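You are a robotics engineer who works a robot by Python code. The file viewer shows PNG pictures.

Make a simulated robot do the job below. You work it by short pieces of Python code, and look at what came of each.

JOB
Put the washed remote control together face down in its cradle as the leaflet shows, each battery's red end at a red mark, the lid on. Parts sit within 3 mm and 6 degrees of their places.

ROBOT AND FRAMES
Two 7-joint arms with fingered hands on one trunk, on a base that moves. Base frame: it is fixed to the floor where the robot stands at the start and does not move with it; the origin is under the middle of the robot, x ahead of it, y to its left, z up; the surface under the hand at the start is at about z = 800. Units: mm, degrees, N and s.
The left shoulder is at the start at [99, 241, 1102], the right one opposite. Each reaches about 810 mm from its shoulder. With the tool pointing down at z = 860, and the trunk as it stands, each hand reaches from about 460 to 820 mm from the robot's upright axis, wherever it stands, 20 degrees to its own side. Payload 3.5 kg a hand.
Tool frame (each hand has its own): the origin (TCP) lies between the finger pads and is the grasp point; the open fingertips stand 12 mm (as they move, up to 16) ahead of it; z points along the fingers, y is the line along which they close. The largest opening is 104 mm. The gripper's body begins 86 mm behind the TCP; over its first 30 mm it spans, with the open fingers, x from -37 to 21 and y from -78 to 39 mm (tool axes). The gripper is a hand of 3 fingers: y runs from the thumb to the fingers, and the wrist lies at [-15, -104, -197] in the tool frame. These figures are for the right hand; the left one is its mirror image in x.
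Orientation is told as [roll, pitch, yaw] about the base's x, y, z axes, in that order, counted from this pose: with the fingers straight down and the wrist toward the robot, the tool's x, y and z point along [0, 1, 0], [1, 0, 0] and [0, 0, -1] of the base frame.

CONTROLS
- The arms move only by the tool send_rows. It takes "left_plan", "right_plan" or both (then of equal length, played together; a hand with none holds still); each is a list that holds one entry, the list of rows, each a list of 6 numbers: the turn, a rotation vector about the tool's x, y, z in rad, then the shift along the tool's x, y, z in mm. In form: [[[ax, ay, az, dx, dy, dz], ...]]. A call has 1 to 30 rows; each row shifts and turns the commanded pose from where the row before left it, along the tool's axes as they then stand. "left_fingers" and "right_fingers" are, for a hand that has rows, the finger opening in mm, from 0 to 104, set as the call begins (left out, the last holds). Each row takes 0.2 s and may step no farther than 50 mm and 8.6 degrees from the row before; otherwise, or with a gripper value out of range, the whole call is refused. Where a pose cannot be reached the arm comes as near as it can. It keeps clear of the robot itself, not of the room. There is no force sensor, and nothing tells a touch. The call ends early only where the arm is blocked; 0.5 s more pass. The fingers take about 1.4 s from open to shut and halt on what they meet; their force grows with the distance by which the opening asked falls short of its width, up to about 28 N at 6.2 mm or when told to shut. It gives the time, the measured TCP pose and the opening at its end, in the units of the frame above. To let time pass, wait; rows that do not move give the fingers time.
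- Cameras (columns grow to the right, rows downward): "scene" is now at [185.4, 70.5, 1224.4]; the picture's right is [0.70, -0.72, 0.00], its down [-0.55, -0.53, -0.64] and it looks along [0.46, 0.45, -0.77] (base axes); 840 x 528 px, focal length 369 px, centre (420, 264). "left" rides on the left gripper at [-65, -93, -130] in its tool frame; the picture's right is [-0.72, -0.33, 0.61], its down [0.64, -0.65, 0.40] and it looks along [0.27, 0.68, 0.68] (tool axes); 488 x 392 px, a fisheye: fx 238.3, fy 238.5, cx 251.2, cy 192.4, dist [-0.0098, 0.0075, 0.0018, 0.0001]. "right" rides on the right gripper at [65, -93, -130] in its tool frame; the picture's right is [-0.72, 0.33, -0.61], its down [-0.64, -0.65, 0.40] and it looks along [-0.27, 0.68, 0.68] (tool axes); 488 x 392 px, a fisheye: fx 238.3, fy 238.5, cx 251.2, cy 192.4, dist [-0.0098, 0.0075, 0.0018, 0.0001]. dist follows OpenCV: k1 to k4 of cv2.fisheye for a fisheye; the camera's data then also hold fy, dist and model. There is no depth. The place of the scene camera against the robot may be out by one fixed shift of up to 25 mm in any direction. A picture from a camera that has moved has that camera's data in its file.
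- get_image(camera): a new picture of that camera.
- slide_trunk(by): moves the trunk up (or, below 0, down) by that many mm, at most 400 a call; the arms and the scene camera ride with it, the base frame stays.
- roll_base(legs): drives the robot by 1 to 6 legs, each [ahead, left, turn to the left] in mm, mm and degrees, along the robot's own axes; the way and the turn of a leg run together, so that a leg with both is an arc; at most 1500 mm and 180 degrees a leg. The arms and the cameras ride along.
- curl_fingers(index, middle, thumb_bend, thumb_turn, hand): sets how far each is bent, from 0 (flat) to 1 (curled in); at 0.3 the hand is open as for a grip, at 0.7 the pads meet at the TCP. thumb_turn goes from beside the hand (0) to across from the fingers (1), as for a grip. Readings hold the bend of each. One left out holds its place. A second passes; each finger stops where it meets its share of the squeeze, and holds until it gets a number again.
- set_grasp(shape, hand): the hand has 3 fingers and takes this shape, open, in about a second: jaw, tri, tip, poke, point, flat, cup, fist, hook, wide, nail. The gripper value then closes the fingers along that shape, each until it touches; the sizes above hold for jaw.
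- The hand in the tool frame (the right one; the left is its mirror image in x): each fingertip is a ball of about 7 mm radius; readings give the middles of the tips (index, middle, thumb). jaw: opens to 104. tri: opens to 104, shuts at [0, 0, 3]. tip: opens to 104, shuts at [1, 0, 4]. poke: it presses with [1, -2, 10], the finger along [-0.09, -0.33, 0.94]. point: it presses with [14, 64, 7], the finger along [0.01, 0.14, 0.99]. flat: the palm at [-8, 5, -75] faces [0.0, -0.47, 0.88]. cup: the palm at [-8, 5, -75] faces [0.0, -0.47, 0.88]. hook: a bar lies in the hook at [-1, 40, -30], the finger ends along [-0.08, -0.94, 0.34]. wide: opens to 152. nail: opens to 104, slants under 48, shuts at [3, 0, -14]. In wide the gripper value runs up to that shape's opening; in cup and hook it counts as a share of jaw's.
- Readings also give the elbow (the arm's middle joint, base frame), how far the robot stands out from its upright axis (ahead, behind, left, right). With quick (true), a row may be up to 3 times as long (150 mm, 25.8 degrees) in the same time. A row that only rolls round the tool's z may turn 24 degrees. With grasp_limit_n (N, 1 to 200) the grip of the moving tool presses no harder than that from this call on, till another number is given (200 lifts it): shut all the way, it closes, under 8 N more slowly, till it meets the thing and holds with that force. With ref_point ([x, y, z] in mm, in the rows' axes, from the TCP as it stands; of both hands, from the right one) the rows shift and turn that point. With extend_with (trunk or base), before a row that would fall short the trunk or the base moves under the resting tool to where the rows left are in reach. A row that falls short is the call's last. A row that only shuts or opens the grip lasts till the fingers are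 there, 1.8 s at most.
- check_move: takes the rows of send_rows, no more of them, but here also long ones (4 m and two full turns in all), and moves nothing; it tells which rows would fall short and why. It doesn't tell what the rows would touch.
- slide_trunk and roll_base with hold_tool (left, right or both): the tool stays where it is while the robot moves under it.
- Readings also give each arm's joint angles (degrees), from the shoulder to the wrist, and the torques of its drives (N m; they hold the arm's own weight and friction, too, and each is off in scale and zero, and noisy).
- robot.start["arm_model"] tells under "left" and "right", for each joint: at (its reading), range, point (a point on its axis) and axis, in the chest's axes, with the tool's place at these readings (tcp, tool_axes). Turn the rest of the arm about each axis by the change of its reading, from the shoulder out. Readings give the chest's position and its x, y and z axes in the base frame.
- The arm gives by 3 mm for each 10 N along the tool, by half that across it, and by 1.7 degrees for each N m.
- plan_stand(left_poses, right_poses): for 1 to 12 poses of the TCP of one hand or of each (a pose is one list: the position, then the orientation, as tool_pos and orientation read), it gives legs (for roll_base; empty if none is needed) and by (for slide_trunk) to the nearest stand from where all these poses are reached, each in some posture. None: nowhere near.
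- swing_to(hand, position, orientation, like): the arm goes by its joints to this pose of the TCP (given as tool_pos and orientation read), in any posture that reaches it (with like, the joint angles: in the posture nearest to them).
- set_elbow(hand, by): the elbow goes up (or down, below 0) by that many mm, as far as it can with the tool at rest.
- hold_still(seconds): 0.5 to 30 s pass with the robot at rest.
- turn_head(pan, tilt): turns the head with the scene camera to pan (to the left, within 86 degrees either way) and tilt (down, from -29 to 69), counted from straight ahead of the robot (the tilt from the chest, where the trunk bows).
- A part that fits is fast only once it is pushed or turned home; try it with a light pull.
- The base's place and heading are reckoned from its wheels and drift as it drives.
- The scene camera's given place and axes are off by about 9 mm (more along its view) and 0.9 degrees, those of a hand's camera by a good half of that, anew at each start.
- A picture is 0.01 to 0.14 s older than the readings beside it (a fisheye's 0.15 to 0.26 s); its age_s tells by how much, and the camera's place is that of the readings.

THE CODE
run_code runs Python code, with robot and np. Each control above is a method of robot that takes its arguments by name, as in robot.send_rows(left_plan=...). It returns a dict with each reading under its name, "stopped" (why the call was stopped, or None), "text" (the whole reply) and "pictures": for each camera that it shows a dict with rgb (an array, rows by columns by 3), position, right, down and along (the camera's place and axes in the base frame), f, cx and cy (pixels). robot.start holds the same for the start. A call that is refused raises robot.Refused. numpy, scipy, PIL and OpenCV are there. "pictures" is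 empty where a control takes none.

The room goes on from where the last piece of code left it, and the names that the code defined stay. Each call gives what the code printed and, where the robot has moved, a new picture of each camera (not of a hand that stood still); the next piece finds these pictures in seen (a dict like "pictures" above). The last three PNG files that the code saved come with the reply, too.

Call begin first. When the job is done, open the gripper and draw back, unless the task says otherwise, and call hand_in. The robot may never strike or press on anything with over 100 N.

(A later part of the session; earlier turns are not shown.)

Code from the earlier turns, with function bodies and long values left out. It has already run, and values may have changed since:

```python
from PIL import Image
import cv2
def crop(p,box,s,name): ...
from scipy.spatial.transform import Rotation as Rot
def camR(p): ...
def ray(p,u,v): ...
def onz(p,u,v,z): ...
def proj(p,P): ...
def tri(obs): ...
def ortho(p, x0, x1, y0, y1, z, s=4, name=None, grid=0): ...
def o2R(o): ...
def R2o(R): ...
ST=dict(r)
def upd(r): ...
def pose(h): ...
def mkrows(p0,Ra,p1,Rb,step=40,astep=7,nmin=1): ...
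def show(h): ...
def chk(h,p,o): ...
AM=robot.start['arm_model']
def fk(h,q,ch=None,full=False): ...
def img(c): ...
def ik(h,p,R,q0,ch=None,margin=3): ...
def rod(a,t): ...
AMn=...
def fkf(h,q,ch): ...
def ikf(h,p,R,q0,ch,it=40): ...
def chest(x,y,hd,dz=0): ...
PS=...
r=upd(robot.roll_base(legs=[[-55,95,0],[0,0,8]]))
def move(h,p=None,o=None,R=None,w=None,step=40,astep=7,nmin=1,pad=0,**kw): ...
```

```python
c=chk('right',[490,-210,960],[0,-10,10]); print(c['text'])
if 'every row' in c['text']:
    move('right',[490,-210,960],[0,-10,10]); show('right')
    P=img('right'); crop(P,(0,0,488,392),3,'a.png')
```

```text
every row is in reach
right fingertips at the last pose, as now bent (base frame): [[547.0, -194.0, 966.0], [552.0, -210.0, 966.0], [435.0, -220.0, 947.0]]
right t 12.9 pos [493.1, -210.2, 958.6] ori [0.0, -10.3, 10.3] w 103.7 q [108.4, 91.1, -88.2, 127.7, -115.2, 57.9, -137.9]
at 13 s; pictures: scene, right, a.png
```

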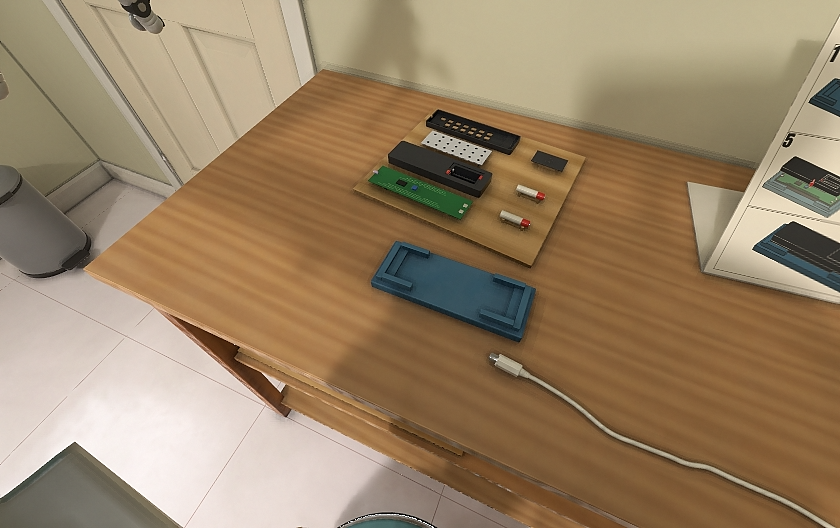

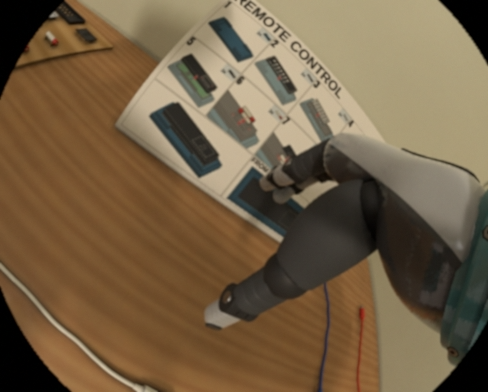

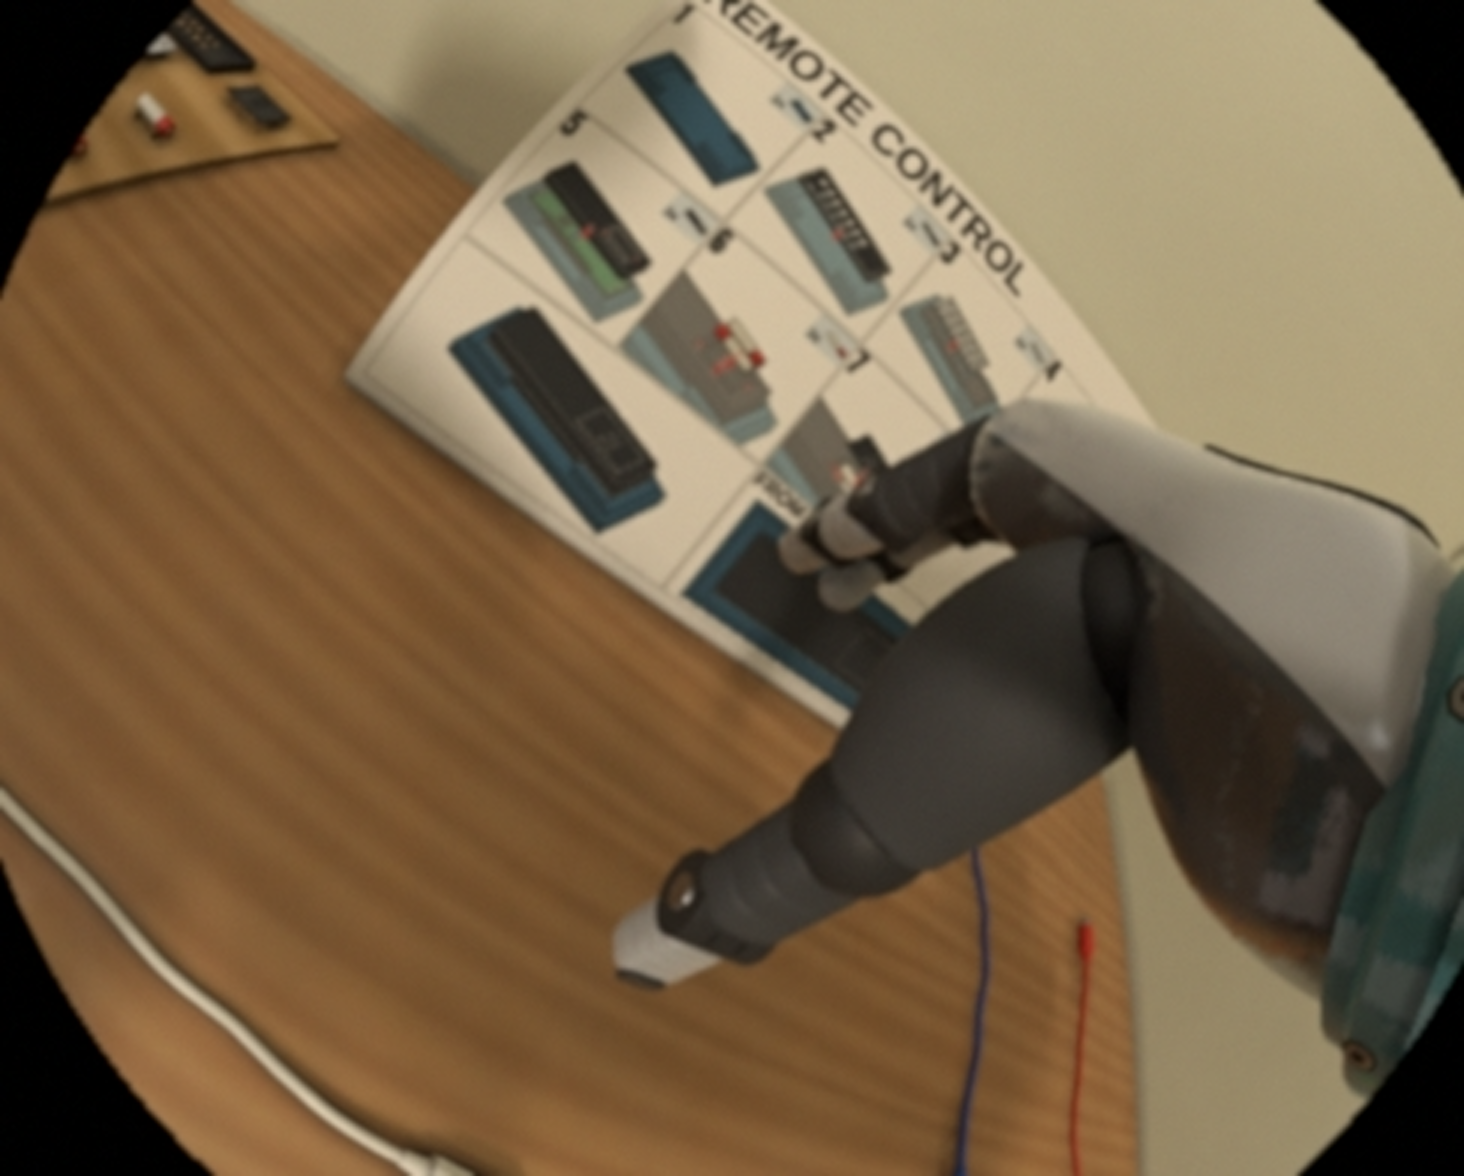

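```python
CMD={h:pose(h) for h in('left','right')}
CMD['right']=(np.array([490,-210,960.]),o2R([0,-10,10]))
LOG=[]
def go(h,p=None,o=None,R=None,w=None,step=40,astep=7,nmin=1,pad=0,d=None,**kw):
    p0,Ra=CMD[h]
    p1=p0 if p is None else np.array(p,float)
    if d is not None: p1=p1+np.array(d,float)
    Rb=R if R is not None else (Ra if o is None else o2R(o))
    rows=mkrows(p0,Ra,p1,Rb,step,astep,nmin)+[[0.]*6]*pad
    for i in range(0,len(rows),30):
        a={h+'_plan':[rows[i:i+30]]}
        if w is not None: a[h+'_fingers']=w
        r=upd(robot.send_rows(**a,**kw))
        if r.get('stopped'):
            print(r['text']); CMD[h]=pose(h); raise RuntimeError('stopped')
    CMD[h]=(p1,Rb)
    pm,Rm=pose(h)
    LOG.append((h,p1,Rb,pm,Rm,list(ST[h+'_joint angles']),list(ST[h+'_joint torques'])))
    return r
def err(h):
    pm,Rm=pose(h);p1,Rb=CMD[h]
    return np.round(pm-p1,1),np.round(np.degrees(Rot.from_matrix(Rm@Rb.T).as_rotvec()),2)
def ok(h,p,o=None,R=None):
    p0,Ra=CMD[h]; rows=mkrows(p0,Ra,np.array(p,float),R if R is not None else o2R(o),step=60,astep=12)
    t=robot.check_move(**{h+'_plan':[rows]})['text']
    if 'every row' not in t: print(p,o,t)
    return 'every row' in t
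def snap(h):
    upd(robot.hold_still(seconds=0.5))
    P=dict(img(h)); P['cmd']=(CMD[h][0].copy(),CMD[h][1].copy()); P['meas']=pose(h); P['h']=h; P['q']=list(ST[h+'_joint angles'])
    return P
np.set_printoptions(precision=2,suppress=True)
V=[]
r=go('left',[480,430,960],[0,0,8]); print(r['text']); print(list(r['pictures'])); print(err('left'))
V.append(snap('left')); print(err('left'))
for p,o in [([560,480,900],[0,0,8]),([540,400,900],[0,0,8]),([450,480,890],[0,0,8])]:
    if ok('left',p,o):
        go('left',p,o); e1=err('left'); V.append(snap('left')); print(e1,err('left'),ST['chest position'],ST['left_joint angles'])
Image.fromarray(np.vstack([np.hstack([V[0]['rgb'],V[1]['rgb']]),np.hstack([V[2]['rgb'],V[3]['rgb']])])).resize((1464,1176),Image.BICUBIC).save('a.png')
```

```text
time: 15.1
left_tool_pos: [480.3, 431.3, 960.6]
left_orientation: [0.0, -0.1, 7.7]
left_width: 103.6
left_shape: jaw
left_bend: [0.3, 0.3, 0.3, 0.97]
left_fingertips: [[-6.3, 58.6, 3.3], [11.8, 59.0, 3.5], [0.5, -59.0, 1.7]]
left_joint angles: [-29.1, 136.1, 36.9, 110.1, 80.9, -44.6, 65.7]
left_joint torques: [10.09, 3.41, 4.33, -3.35, -0.42, 0.35, 0.2]
left_elbow: [152.2, 566.7, 1254.8]
right_tool_pos: [491.8, -209.1, 959.5]
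right_orientation: [-0.1, -10.3, 10.3]
right_width: 103.7
right_shape: jaw
right_bend: [0.3, 0.3, 0.3, 0.97]
right_fingertips: [[5.5, 57.2, 3.5], [-11.3, 59.2, 4.3], [0.2, -59.0, 3.0]]
right_joint angles: [108.5, 91.2, -88.2, 127.9, -115.4, 58.1, -137.7]
right_joint torques: [5.96, -2.5, 5.45, -0.91, -0.43, -0.69, 0.08]
right_elbow: [145.6, -423.3, 1102.7]
left joints allow a turn about the tool's z of: [110.0, -70.0]
trunk travel left (down, up): [-200.0, 554.0]
robot x, y, heading: [-57.9, 95.7, 8.0]
stands out: [654.0, 240.0, 515.0, 607.0]
chest position: [25.4, 104.5, 1105.3]
chest axes: [[0.965, 0.1397, -0.2221], [-0.1433, 0.9897, -0.0002], [0.2198, 0.032, 0.975]]
head pan, tilt: [28.0, 54.9]
[]
(array([0.3, 1.3, 0.6]), array([ 0.01, -0.1 , -0.3 ]))
(array([0.7, 1.2, 0.2]), array([ 0.01, -0.1 , -0.3 ]))
(array([-0.2, -0.1,  2.1]), array([ 0. ,  0. , -0.4])) (array([-0.5, -0.1,  2.1]), array([ 0.01, -0.1 , -0.3 ])) [23.4, 105.8, 1103.0] [-47.8, 139.9, 42.3, 85.8, 85.9, -36.9, 50.0]
(array([0.6, 0.9, 0.4]), array([ 0.03, -0.2 , -0.3 ])) (array([0.7, 1.1, 0.3]), array([ 0.01, -0.1 , -0.3 ])) [24.0, 106.0, 1106.0] [-48.5, 143.8, 47.4, 96.5, 73.4, -44.1, 69.7]
(array([0.8, 0.4, 0.7]), array([ 0.03, -0.2 , -0.3 ])) (array([1. , 0.6, 0.9]), array([ 0.03, -0.2 , -0.3 ])) [23.9, 106.1, 1106.0] [-38.3, 121.6, 38.1, 114.6, 64.4, -44.7, 66.1]
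at 21 s; pictures: scene, left, a.png
```

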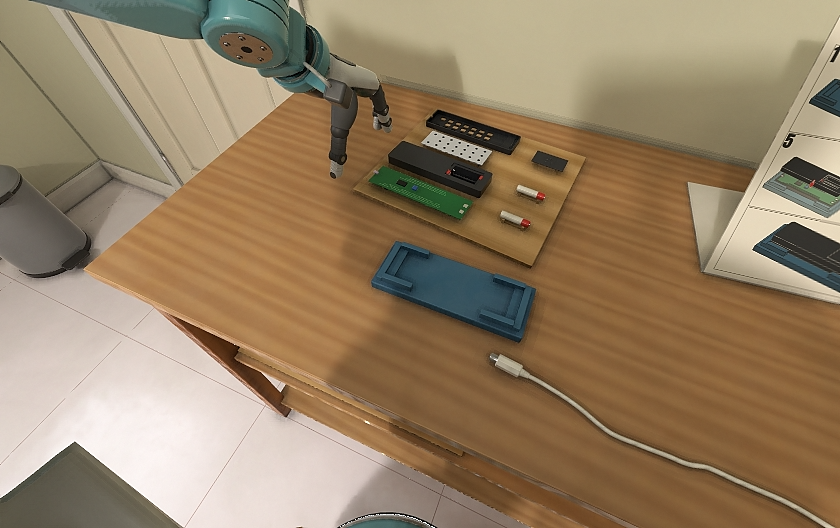

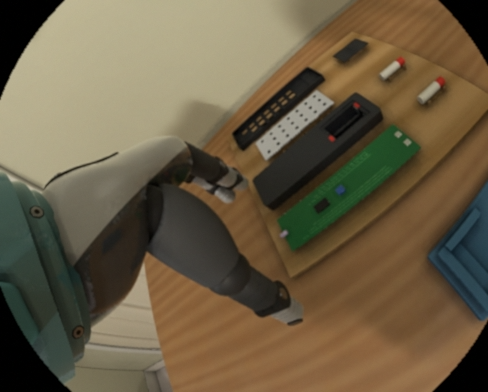

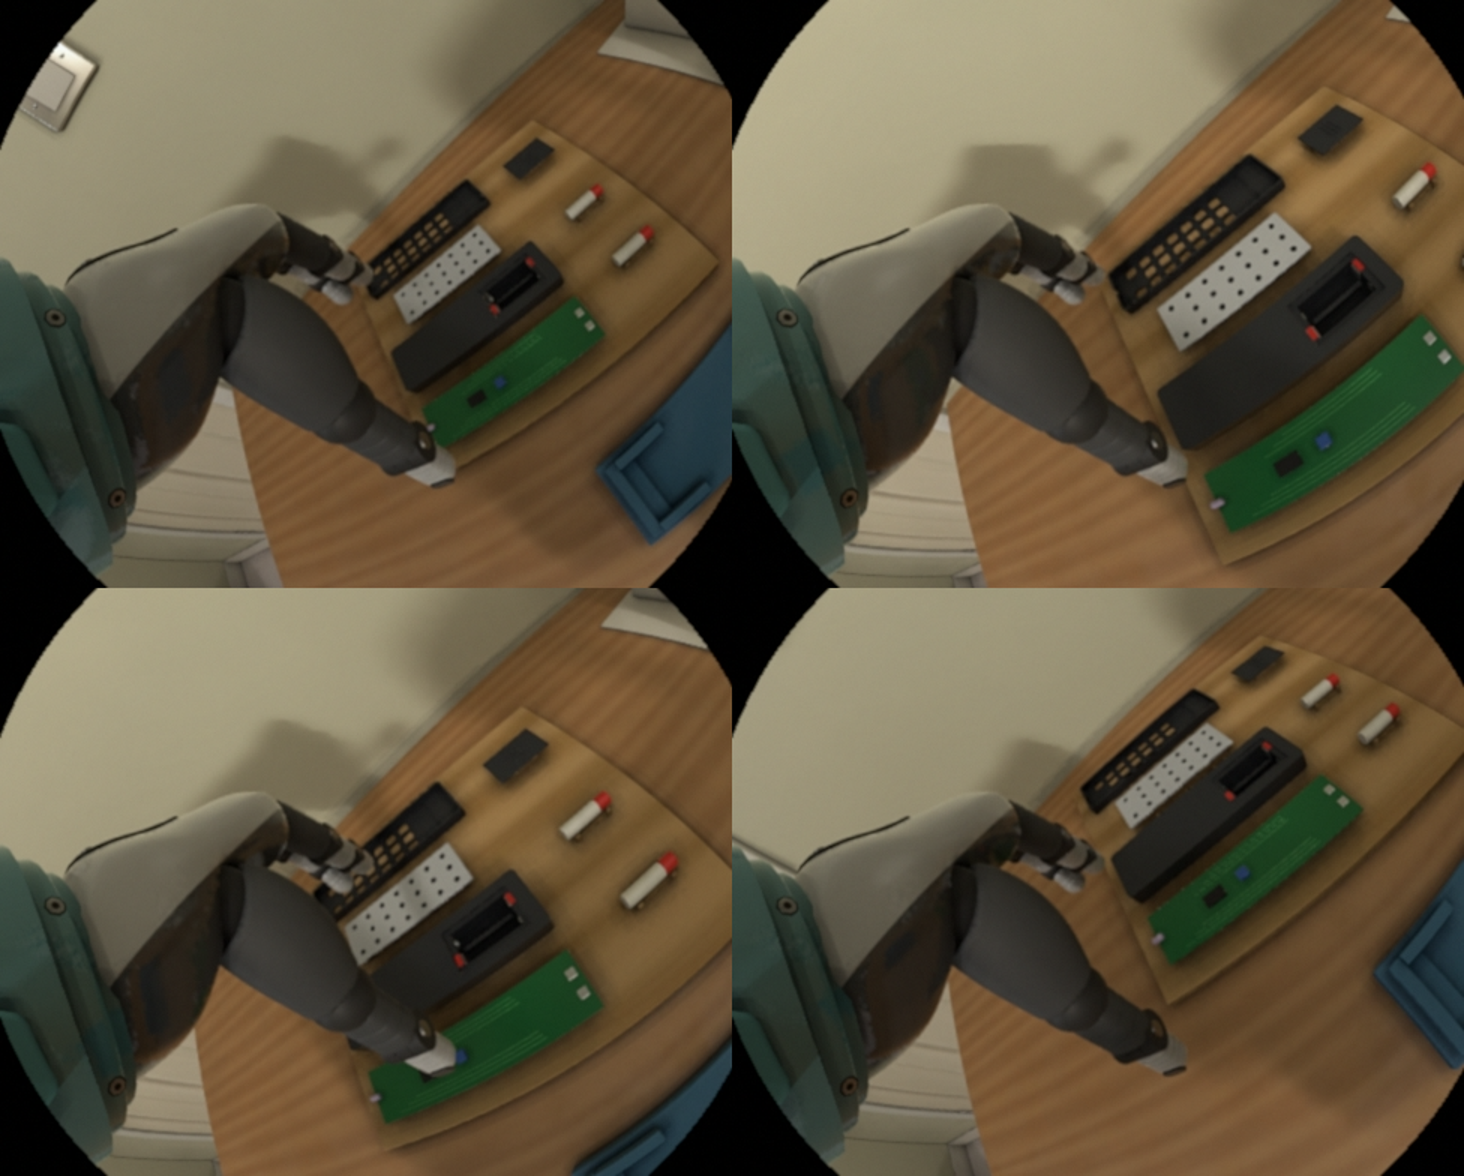

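```python
def camT(P):
    pm,Rm=P['meas']; return Rm.T@(np.array(P['position'])-pm),Rm.T@camR(P)
for P in V: print(camT(P)[0],Rot.from_matrix(camT(P)[1]).as_rotvec(degrees=True))
def ortho_n(M):
    U,_,Vt=np.linalg.svd(M); return U@Vt
HE={'left':(np.mean([camT(P)[0] for P in V],0),ortho_n(np.mean([camT(P)[1] for P in V],0)))}
HE['right']=(HE['left'][0]*[-1,1,1],np.diag([-1,1,1])@HE['left'][1]@np.diag([-1,1,1]))
HE0={k:(v[0].copy(),v[1].copy()) for k,v in HE.items()}
def viewpose(h,T,o,uv,dist):
    R=o2R(o); c,Rc=HE[h]
    fake=dict(V[0]); fake.update(position=[0,0,0],right=[1,0,0],down=[0,1,0],along=[0,0,1])
    d=ray(fake,*uv)[1]
    return np.array(T)-R@(c+Rc@d*dist)
T=[585,425,812]
plan=[([0,0,50],(330,160),270),([0,0,85],(330,170),260),([0,25,50],(320,140),260),([0,25,8],(330,150),260),([-20,10,-20],(340,180),260),([0,0,-35],(330,170),270),([20,0,8],(330,150),270),([0,-20,8],(340,200),260)]
for o,uv,d in plan:
    p=viewpose('left',T,o,uv,d); print(o,p,ok('left',p,o))
```

```text
[ -64.75  -93.29 -130.06] [ -38.98  -47.89 -134.48]
[ -65.41  -92.17 -128.06] [ -38.84  -48.02 -134.43]
[ -65.71  -92.92 -129.86] [ -38.92  -47.96 -134.43]
[ -64.17  -92.89 -128.73] [ -38.9   -47.86 -134.45]
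[0, 0, 50] [473.3  420.67 893.49] True
[504.74 369.04 890.91] [0, 0, 85] left hand would fall short: row 6, 7 (row 6: joint 1, 2 at its end (1 is at the shoulder); short by 19.0 mm and 12.0 degrees; another posture of the arm reaches the last pose; with extend_with the robot looks for a place from which the rows are in reach)
left fingertips at the last pose, as now bent (base frame): [[517.0, 426.0, 889.0], [500.0, 429.0, 888.0], [500.0, 310.0, 890.0]]
[0, 0, 85] [504.74 369.04 890.91] False
[0, 25, 50] [483.15 440.8  901.04] True
[0, 25, 8] [534.04 507.94 905.35] True
[582.42 534.27 876.03] [-20, 10, -20] left hand would fall short: row 3 (row 3: joint 1, 2 at its end (1 is at the shoulder); short by 23.0 mm and 5.0 degrees; the last pose is in reach with the trunk moved by -100.0 mm; with extend_with the robot looks for a place from which the rows are in reach)
left fingertips at the last pose, as now bent (base frame): [[635.0, 508.0, 866.0], [640.0, 523.0, 860.0], [528.0, 554.0, 886.0]]
[-20, 10, -20] [582.42 534.27 876.03] False
[0, 0, -35] [571.99 526.24 898.91] True
[20, 0, 8] [496.43 471.94 914.02] True
[0, -20, 8] [509.65 477.81 890.06] True
at 21 s; pictures: scene
```

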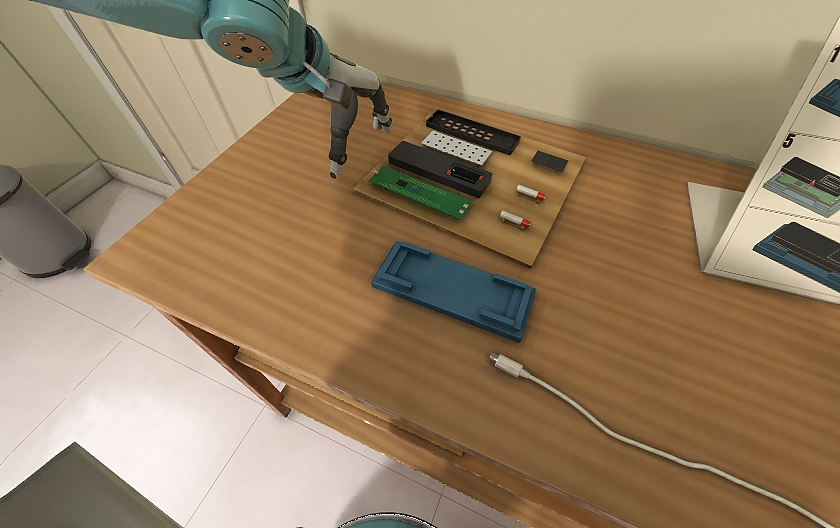

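```python
go('left',[480,450,910],[0,0,8])
r=upd(robot.set_elbow(hand='left',by=-200)); show('left'); print(ST['left_elbow'],err('left'))
for o,uv,d in plan:
    p=viewpose('left',T,o,uv,d); p[2]=max(p[2],895)
    if ok('left',p,o):
        go('left',p,o,step=30,astep=6); V.append(snap('left')); print(o,err('left'),ST['left_joint angles'],ST['chest position'])
def sheet(Ps,name,n=3,s=1.0):
    ims=[P['rgb'] if isinstance(P,dict) else P for P in Ps]
    while len(ims)%n: ims.append(np.zeros_like(ims[0]))
    im=np.vstack([np.hstack(ims[i:i+n]) for i in range(0,len(ims),n)])
    Image.fromarray(cv2.resize(im,None,fx=s,fy=s,interpolation=cv2.INTER_CUBIC)).save(name)
sheet(V[4:],'a.png')
```

```text
left t 22.9 pos [481.4, 450.5, 911.5] ori [0.0, -0.2, 7.7] w 103.6 q [-64.5, 121.1, 74.9, 109.7, 63.5, -61.6, 58.9]
[150.7, 614.5, 1134.7] (array([1.4, 0.5, 1.5]), array([ 0.03, -0.2 , -0.3 ]))
[0, 0, 50] (array([1.2, 1.2, 1.5]), array([ 0.22, -0.05,  0.  ])) [-54.9, 140.9, 60.1, 108.6, 65.9, -83.0, 113.3] [24.7, 106.2, 1104.2]
[504.74 369.04 895.  ] [0, 0, 85] left hand would fall short: row 2, 3 (row 2: joint 1, 2 at its end (1 is at the shoulder); short by 17.0 mm and 9.0 degrees; another posture of the arm reaches the last pose; with extend_with the robot looks for a place from which the rows are in reach)
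left fingertips at the last pose, as now bent (base frame): [[517.0, 427.0, 893.0], [500.0, 429.0, 892.0], [500.0, 311.0, 894.0]]
[0, 25, 50] (array([ 0.9, -0.2,  1.6]), array([0.06, 0.07, 0.06])) [-57.8, 138.8, 63.9, 84.8, 93.8, -77.1, 83.0] [23.8, 104.8, 1106.8]
[0, 25, 8] (array([ 0.5, -0.6,  0.6]), array([-0.01,  0.1 , -0.1 ])) [-65.5, 144.8, 69.5, 53.9, 102.4, -73.5, 16.6] [23.8, 104.8, 1106.8]
[582.42 534.27 895.  ] [-20, 10, -20] left hand would fall short: row 2, 3 (row 2: joint 1, 2 at its end (1 is at the shoulder); short by 14.0 mm and 7.0 degrees; the last pose is in reach with the trunk moved by -100.0 mm; with extend_with the robot looks for a place from which the rows are in reach)
left fingertips at the last pose, as now bent (base frame): [[635.0, 508.0, 886.0], [640.0, 523.0, 879.0], [529.0, 554.0, 905.0]]
[0, 0, -35] (array([ 0.7, -0.5,  1. ]), array([-0.06, -0.08, -0.  ])) [-67.6, 138.0, 66.3, 50.8, 133.5, -53.4, -47.9] [23.7, 104.8, 1106.3]
[20, 0, 8] (array([0.6, 0.9, 2.5]), array([-0.18, -0.13, -0.3 ])) [-40.7, 141.2, 40.9, 105.9, 64.9, -57.9, 67.2] [24.2, 106.2, 1105.1]
[0, -20, 8] (array([-0. ,  0.9,  1. ]), array([0.07, 0.21, 0.13])) [-52.2, 120.5, 46.9, 114.4, 26.8, -43.8, 91.3] [24.8, 104.8, 1108.2]
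at 37 s; pictures: scene, left, a.png
```

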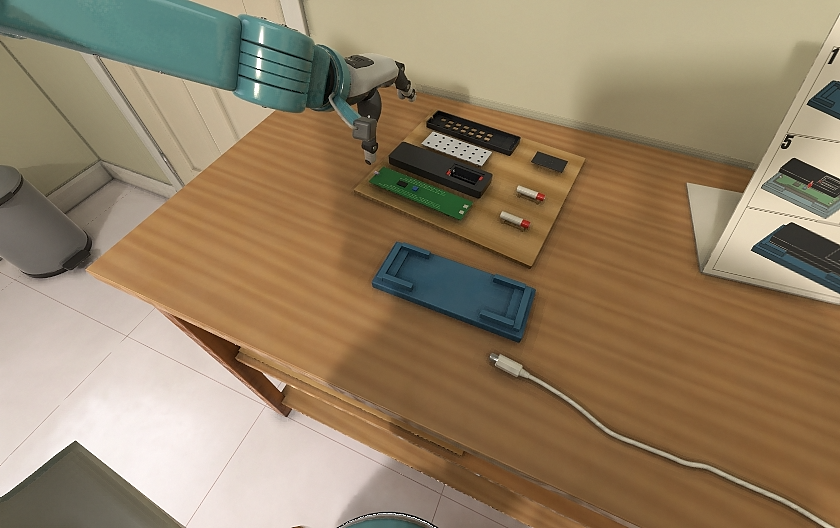

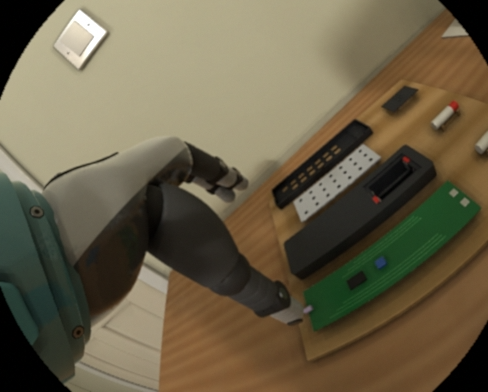

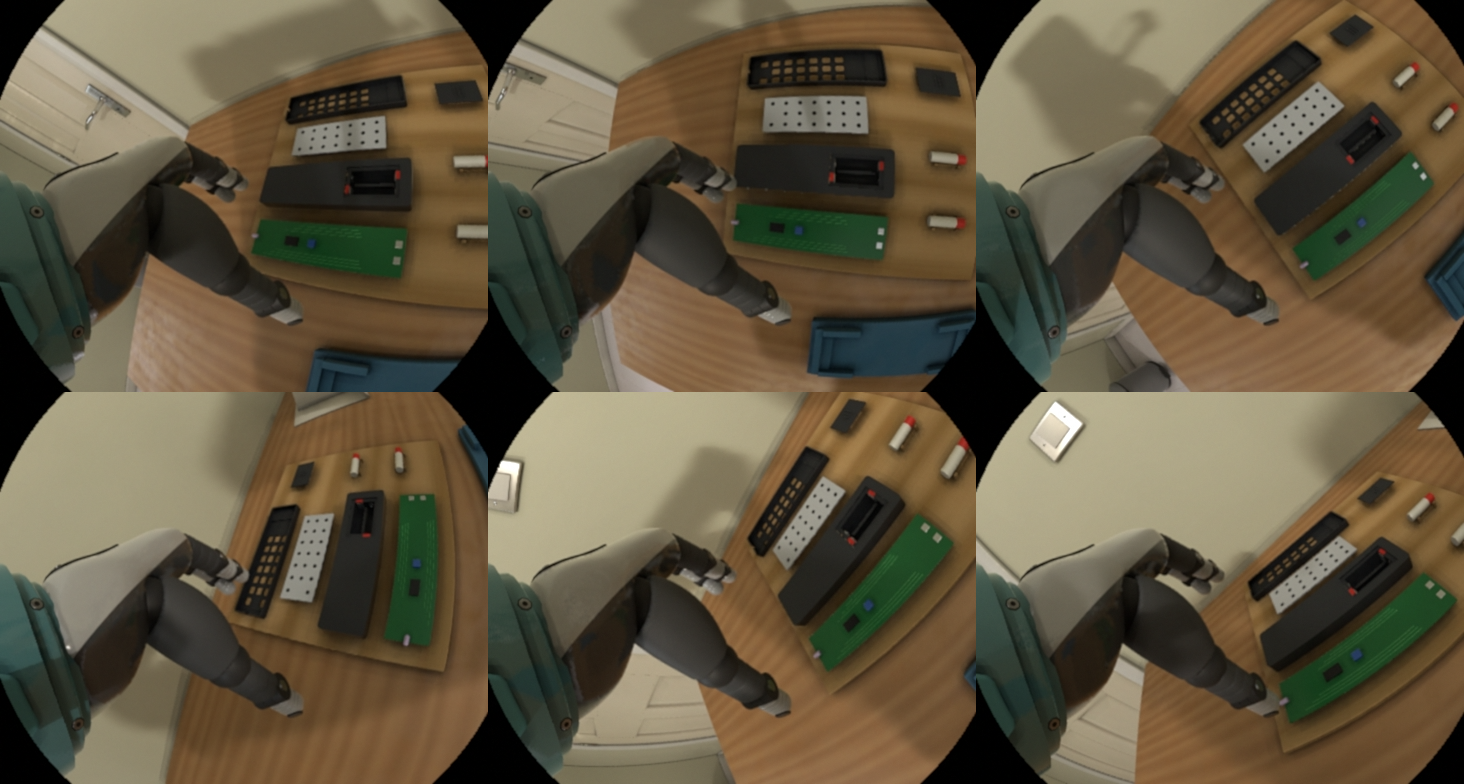

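```python
go('left',[420,430,980],[0,0,8])
ch=(np.array(ST['chest position']),np.array(ST['chest axes']).T)
q,e,m=ikf('left',np.array([440,420,960.]),o2R([0,0,8]),[40,45,-20,100,30,-80,30],ch); print(q,e,m)
r=upd(robot.swing_to(hand='left',position=[440,420,960],orientation=[0,0,8],like=[float(x) for x in q]))
CMD['left']=(np.array([440,420,960.]),o2R([0,0,8])); show('left'); print(err('left'),ST['left_elbow'],ST['chest position'])
```

```text
[ 93.38  59.41 -67.5  120.47  61.58 -85.17  57.43] 2.9995875670708986e-12 23.53294368388441
left t 42.0 pos [439.8, 418.5, 959.5] ori [0.0, 0.0, 8.1] w 103.6 q [90.7, 58.9, -64.6, 120.5, 60.6, -86.5, 56.9]
(array([-0.2, -1.5, -0.5]), array([0. , 0. , 0.1])) [147.0, 612.7, 1078.0] [23.4, 105.8, 1107.2]
at 42 s; pictures: scene, left
```

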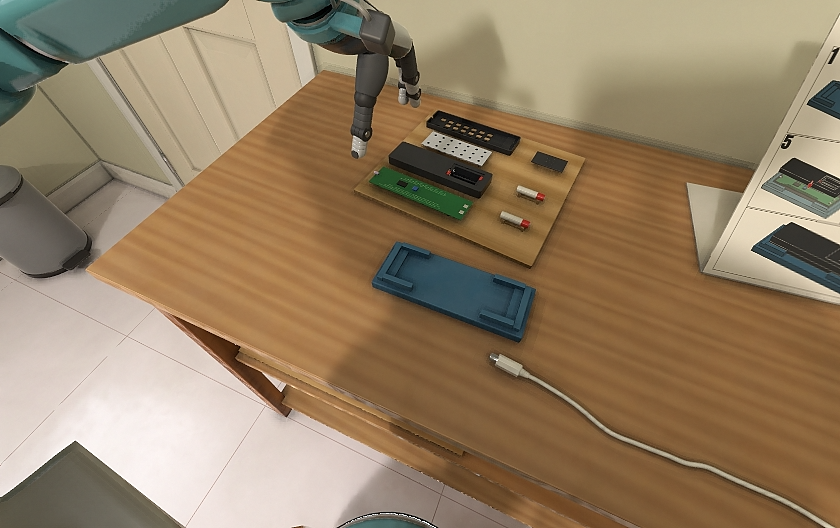

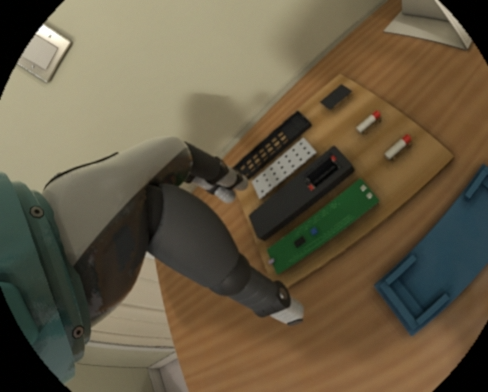

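```python
n0=len(V)
V.append(snap('left'))
def look(h,T,o,uv,d,zmin=875):
    p=viewpose(h,T,o,uv,d); p[2]=max(p[2],zmin)
    if ok(h,p,o):
        go(h,p,o,step=30,astep=6); V.append(snap(h)); print(len(V)-1,p,o,err(h),ST[h+'_joint angles'])
look('left',T,[0,0,50],(330,160),260,885)
look('left',T,[0,0,90],(330,170),260,885)
look('left',[570,275,812],[0,10,60],(330,170),240,880)
look('left',[570,275,812],[0,10,8],(330,170),240,880)
look('left',[365,280,815],[0,15,55],(340,170),240,885)
look('left',[365,280,815],[0,20,12],(340,170),240,885)
look('left',[365,280,815],[0,10,-40],(340,170),250,885)
look('left',T,[0,10,-20],(340,180),260,890)
sheet(V[n0:],'a.png')
```

```text
11 [477.8  425.01 885.69] [0, 0, 50] (array([0.5, 0.6, 0.3]), array([0., 0., 0.])) [86.1, 42.2, -72.1, 107.1, 42.7, -106.1, 95.2]
12 [509.92 362.26 890.91] [0, 0, 90] (array([-0.3,  0.7, -1.5]), array([ 0.1, -0.1,  0.1])) [101.9, 17.5, -91.7, 75.2, 64.1, -115.4, 134.2]
13 [486.11 278.31 882.76] [0, 10, 60] (array([0.2, 1.1, 0.1]), array([-0.14, -0.04, -0.08])) [108.6, 19.6, -98.7, 91.7, 72.7, -97.9, 123.0]
14 [520.96 343.14 882.76] [0, 10, 8] (array([-1.2, -0.5, -0.3]), array([0.08, 0.11, 0.28])) [109.6, 35.7, -100.4, 92.9, 71.3, -69.4, 62.1]
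15 [282.62 305.3  890.84] [0, 15, 55] (array([ 0.1,  0.6, -0.4]), array([ 0.27,  0.04, -0.05])) [111.7, 39.7, -97.9, 141.9, 81.1, -102.1, 147.6]
16 [328.57 356.08 892.87] [0, 20, 12] (array([ 1.1,  0.9, -1.6]), array([-0.05, -0.22,  0.03])) [110.3, 57.3, -96.6, 132.4, 76.1, -83.8, 79.9]
17 [389.6  367.32 897.27] [0, 10, -40] (array([-0.5, -0.2, -0.3]), array([-0.13, -0.15, -0.1 ])) [108.6, 60.6, -95.0, 118.7, 87.6, -61.9, 10.9]
18 [578.89 508.59 906.98] [0, 10, -20] (array([-0.1,  0. , -0.8]), array([ 0.16,  0.15, -0.32])) [106.1, 37.6, -92.3, 51.2, 99.3, -65.3, -16.4]
at 63 s; pictures: scene, left, a.png
```

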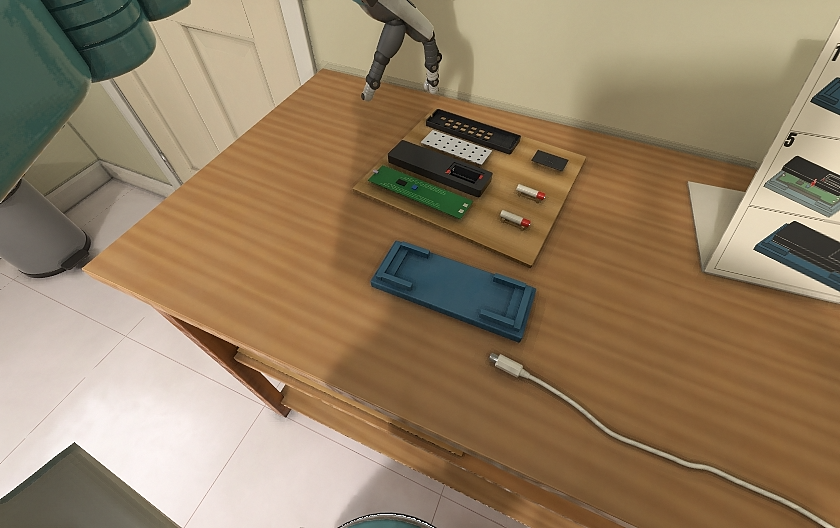

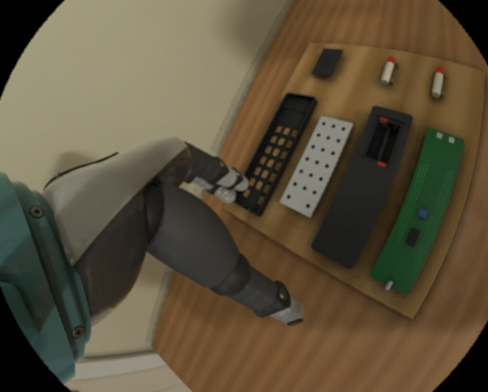

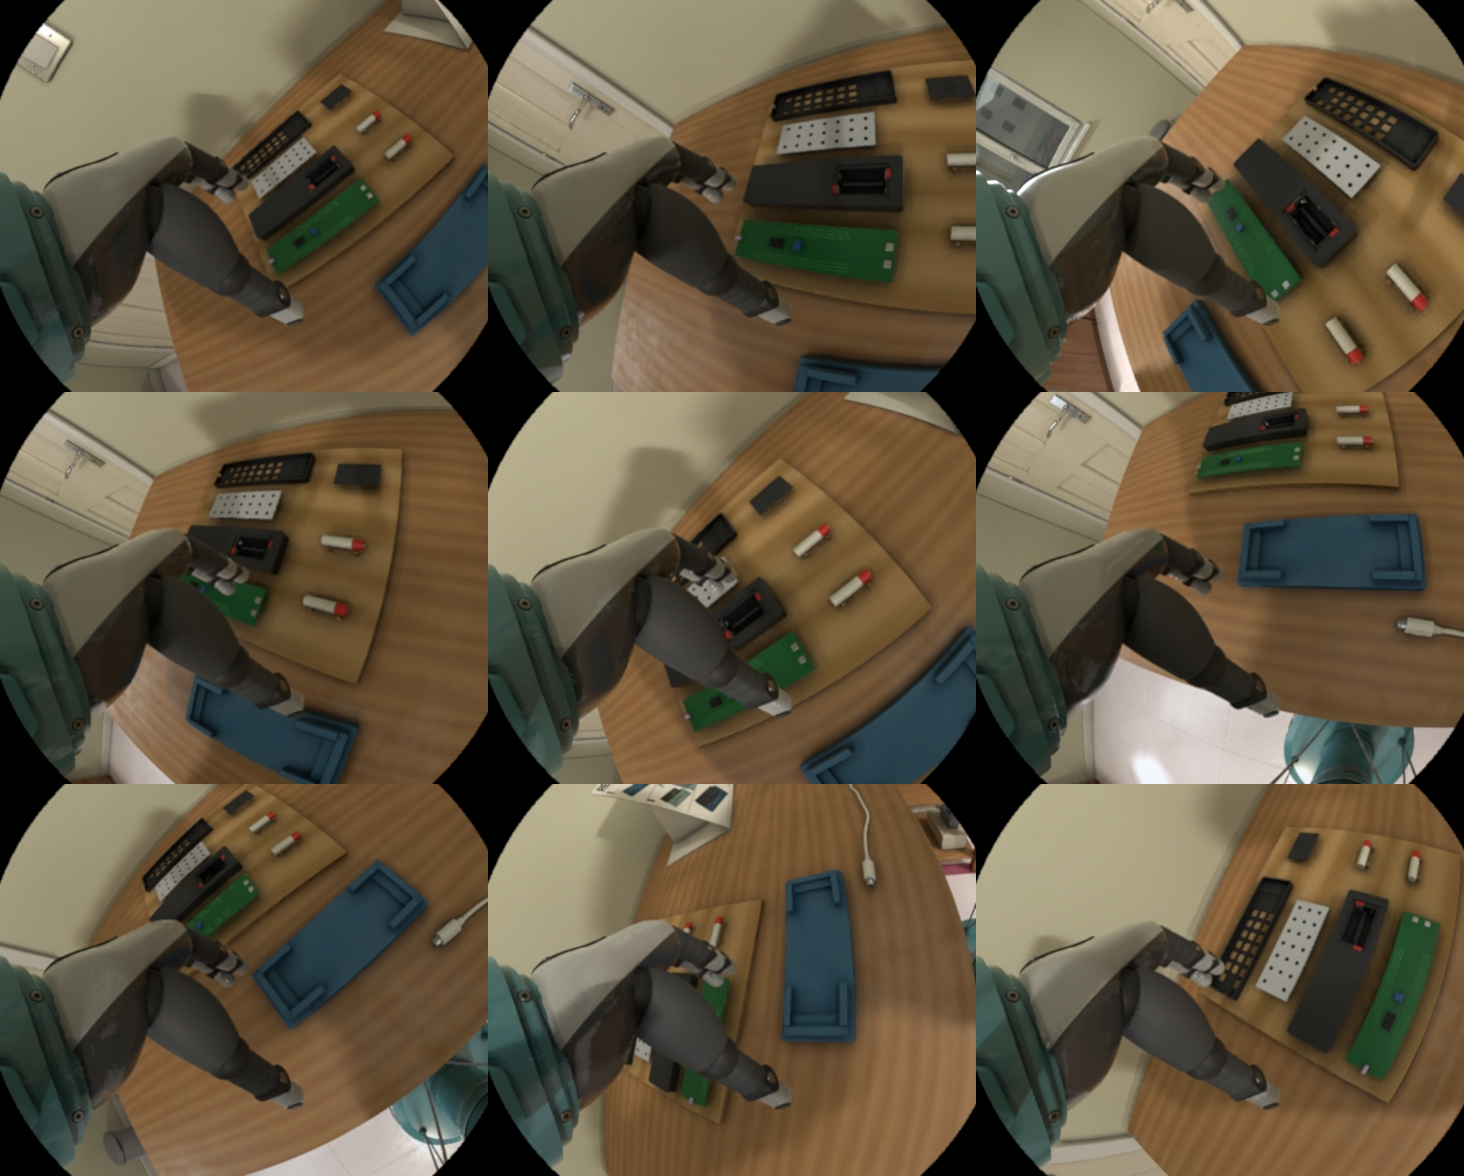

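```python
from scipy import ndimage as ndi
def blobs_keypad(P,z=815,box=(545,650,350,510),s=4,dbg=False):
    x0,x1,y0,y1=box
    im=ortho(P,x0,x1,y0,y1,z,s).astype(np.float32)
    g=im[...,2]  # blue channel: keypad is the only bright thing
    gs=cv2.GaussianBlur(g,(0,0),1.5)
    thr=0.62*np.percentile(gs,93)
    m=(gs>thr).astype(np.uint8)
    m=cv2.morphologyEx(m,cv2.MORPH_CLOSE,np.ones((29,29),np.uint8))
    lab,n=ndi.label(m)
    if n==0: return [],im
    k=np.argmax(ndi.sum(m,lab,range(1,n+1)))+1; m=ndi.binary_fill_holes(lab==k)
    bg=cv2.morphologyEx(gs,cv2.MORPH_CLOSE,cv2.getStructuringElement(cv2.MORPH_ELLIPSE,(37,37)))
    d=(bg-gs)/np.maximum(bg,1)*ndi.binary_erosion(m,iterations=4)
    lab,n=ndi.label(d>0.22); out=[]
    for i in range(1,n+1):
        mm=lab==i
        if 40<mm.sum()<900:
            r,c=ndi.center_of_mass((d-0.2)*mm); X=np.array([x1-r/s,y1-c/s,z]); out.append((X,proj(P,X)))
            cv2.circle(im,(int(c),int(r)),3,(255,0,0),-1)
    return out,im
ims=[];KB={}
for i,P in enumerate(V):
    b,im=blobs_keypad(P); KB[i]=b; cv2.putText(im,f'{i}:{len(b)}',(10,40),0,1.3,(255,255,0),2); ims.append(im.astype(np.uint8))
sheet(ims,'a.png',n=4,s=0.6)
```

```text
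at 63 s; pictures: a.png
```

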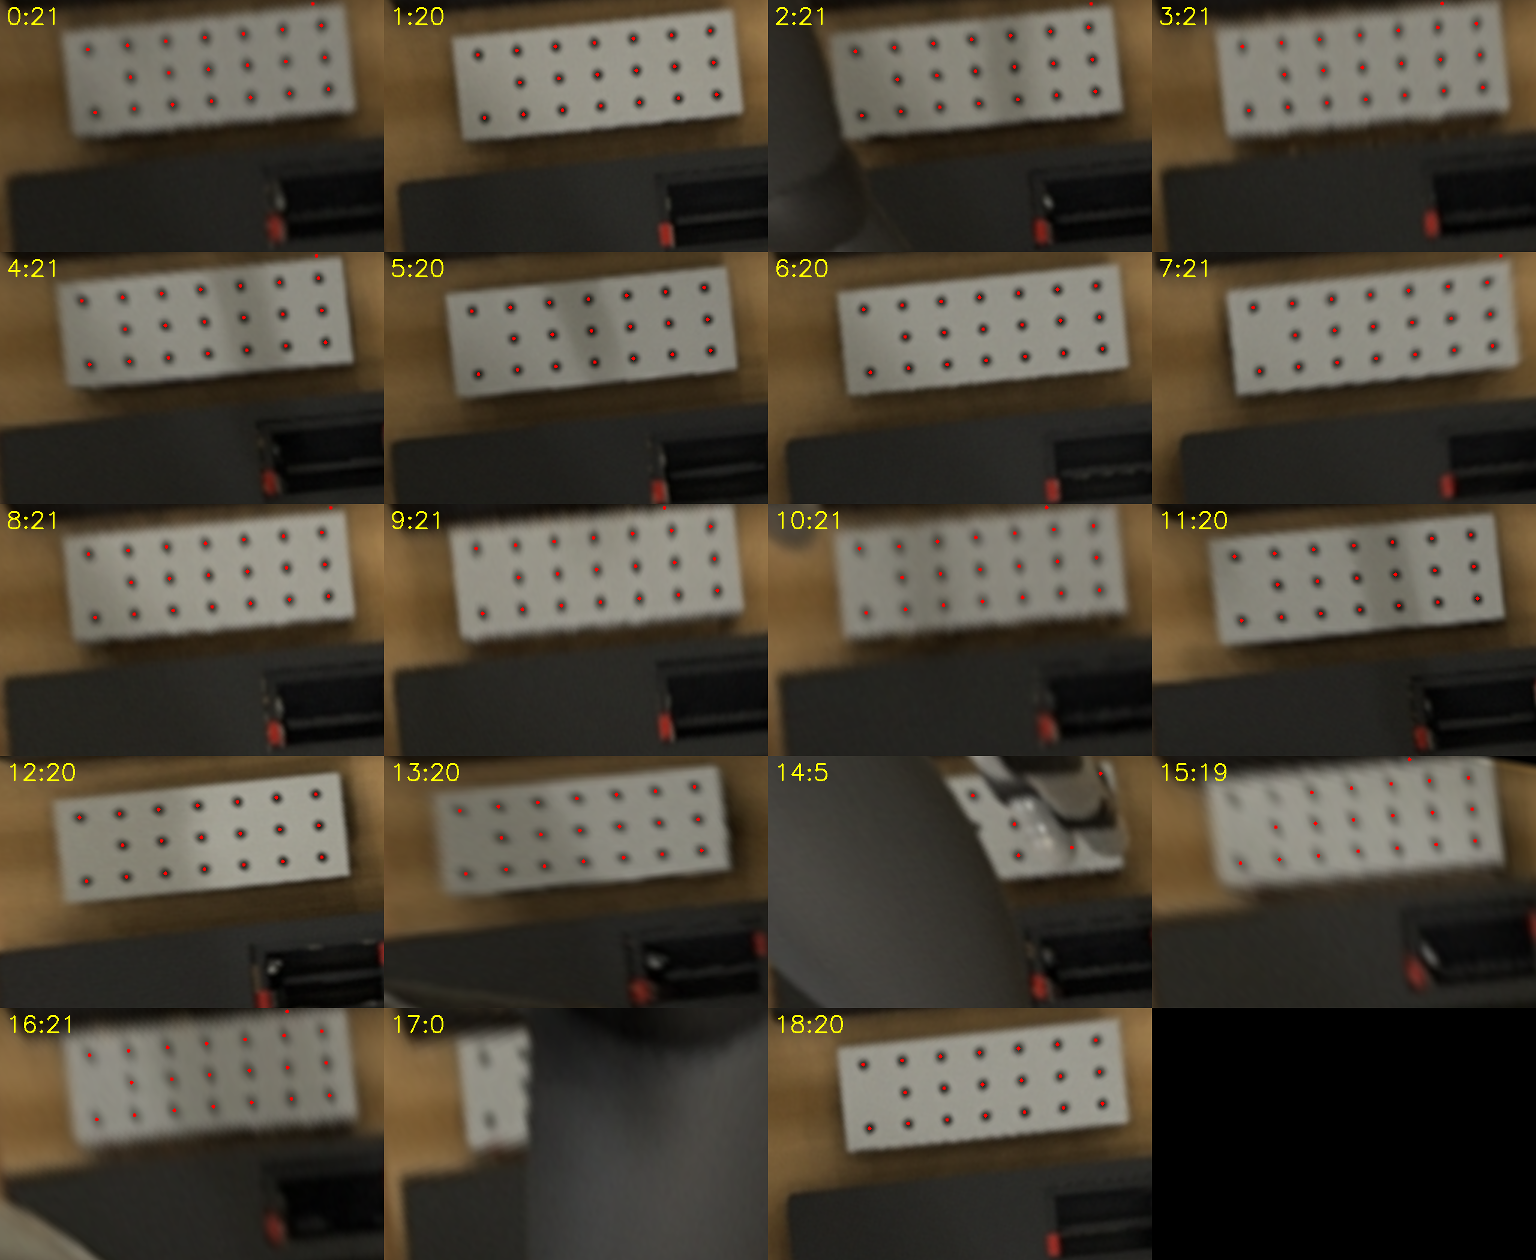

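```python
def match(b,ref):
    X=np.array([x[0][:2] for x in b]); best=None
    for dx in np.arange(-12,12.1,1):
        for dy in np.arange(-8,8.1,1):
            D=np.linalg.norm(X[:,None]-ref[None]-[dx,dy],axis=2); c=np.minimum(D.min(0),3).sum()
            if best is None or c<best[0]: best=(c,D)
    D=best[1]; return {j:b[D[:,j].argmin()][1] for j in range(len(ref)) if D[:,j].min()<2.5}
KB={i:blobs_keypad(P,z=821)[0] for i,P in enumerate(V)}
ref=np.array([x[0][:2] for x in KB[6]]); ref=ref[np.lexsort((ref[:,0],np.round((ref[:,1]+0.1*ref[:,0]-ref[:,1].max()-0.1*ref[ref[:,1].argmax(),0])/16)))]
print(ref)
OBS={}
for i in KB:
    if len(KB[i])>=15:
        for j,uv in match(KB[i],ref).items(): OBS[(i,'k%d'%j)]=uv
def colorblob(P,X,kind,rad=9,s=5):
    im=ortho(P,X[0]-rad,X[0]+rad,X[1]-rad,X[1]+rad,X[2],s).astype(np.float32)
    R,G,B=im[...,0],im[...,1],im[...,2]
    f={'pad':np.minimum(R,B),'blue':B-(R+G)/2*0.9,'red':R-(G+B)/2*1.3}[kind]
    f=cv2.GaussianBlur(f,(0,0),1.5); lo=np.median(f); hi=f.max()
    if hi-lo<22: return None
    lab,n=ndi.label(f>(lo+hi)/2)
    if n==0: return None
    cs=ndi.center_of_mass(f-lo,lab,range(1,n+1)); sz=ndi.sum(np.ones_like(f),lab,range(1,n+1))
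    k=np.argmin([np.hypot(c[0]-rad*s,c[1]-rad*s)+(100 if a<100 else 0) for c,a in zip(cs,sz)])
    mm=lab==k+1
    if mm[0].any() or mm[-1].any() or mm[:,0].any() or mm[:,-1].any(): return None
    return np.array([X[0]+rad-cs[k][0]/s,X[1]+rad-cs[k][1]/s,X[2]])
a=[ortho(V[i],430,690,230,520,820,3,grid=20) for i in (5,6)]
Image.fromarray(np.hstack(a)).save('a.png')
```

```text
[[607.31 372.4 ]
 [620.21 373.6 ]
 [633.05 374.89]
 [605.73 388.1 ]
 [618.72 389.37]
 [631.42 390.7 ]
 [604.18 403.88]
 [617.03 405.08]
 [629.91 406.34]
 [602.68 419.65]
 [615.44 420.91]
 [628.35 422.2 ]
 [601.11 435.49]
 [613.88 436.79]
 [626.72 437.87]
 [599.51 451.06]
 [612.3  452.44]
 [625.09 453.66]
 [597.89 466.81]
 [623.47 469.48]]
at 63 s; pictures: a.png
```

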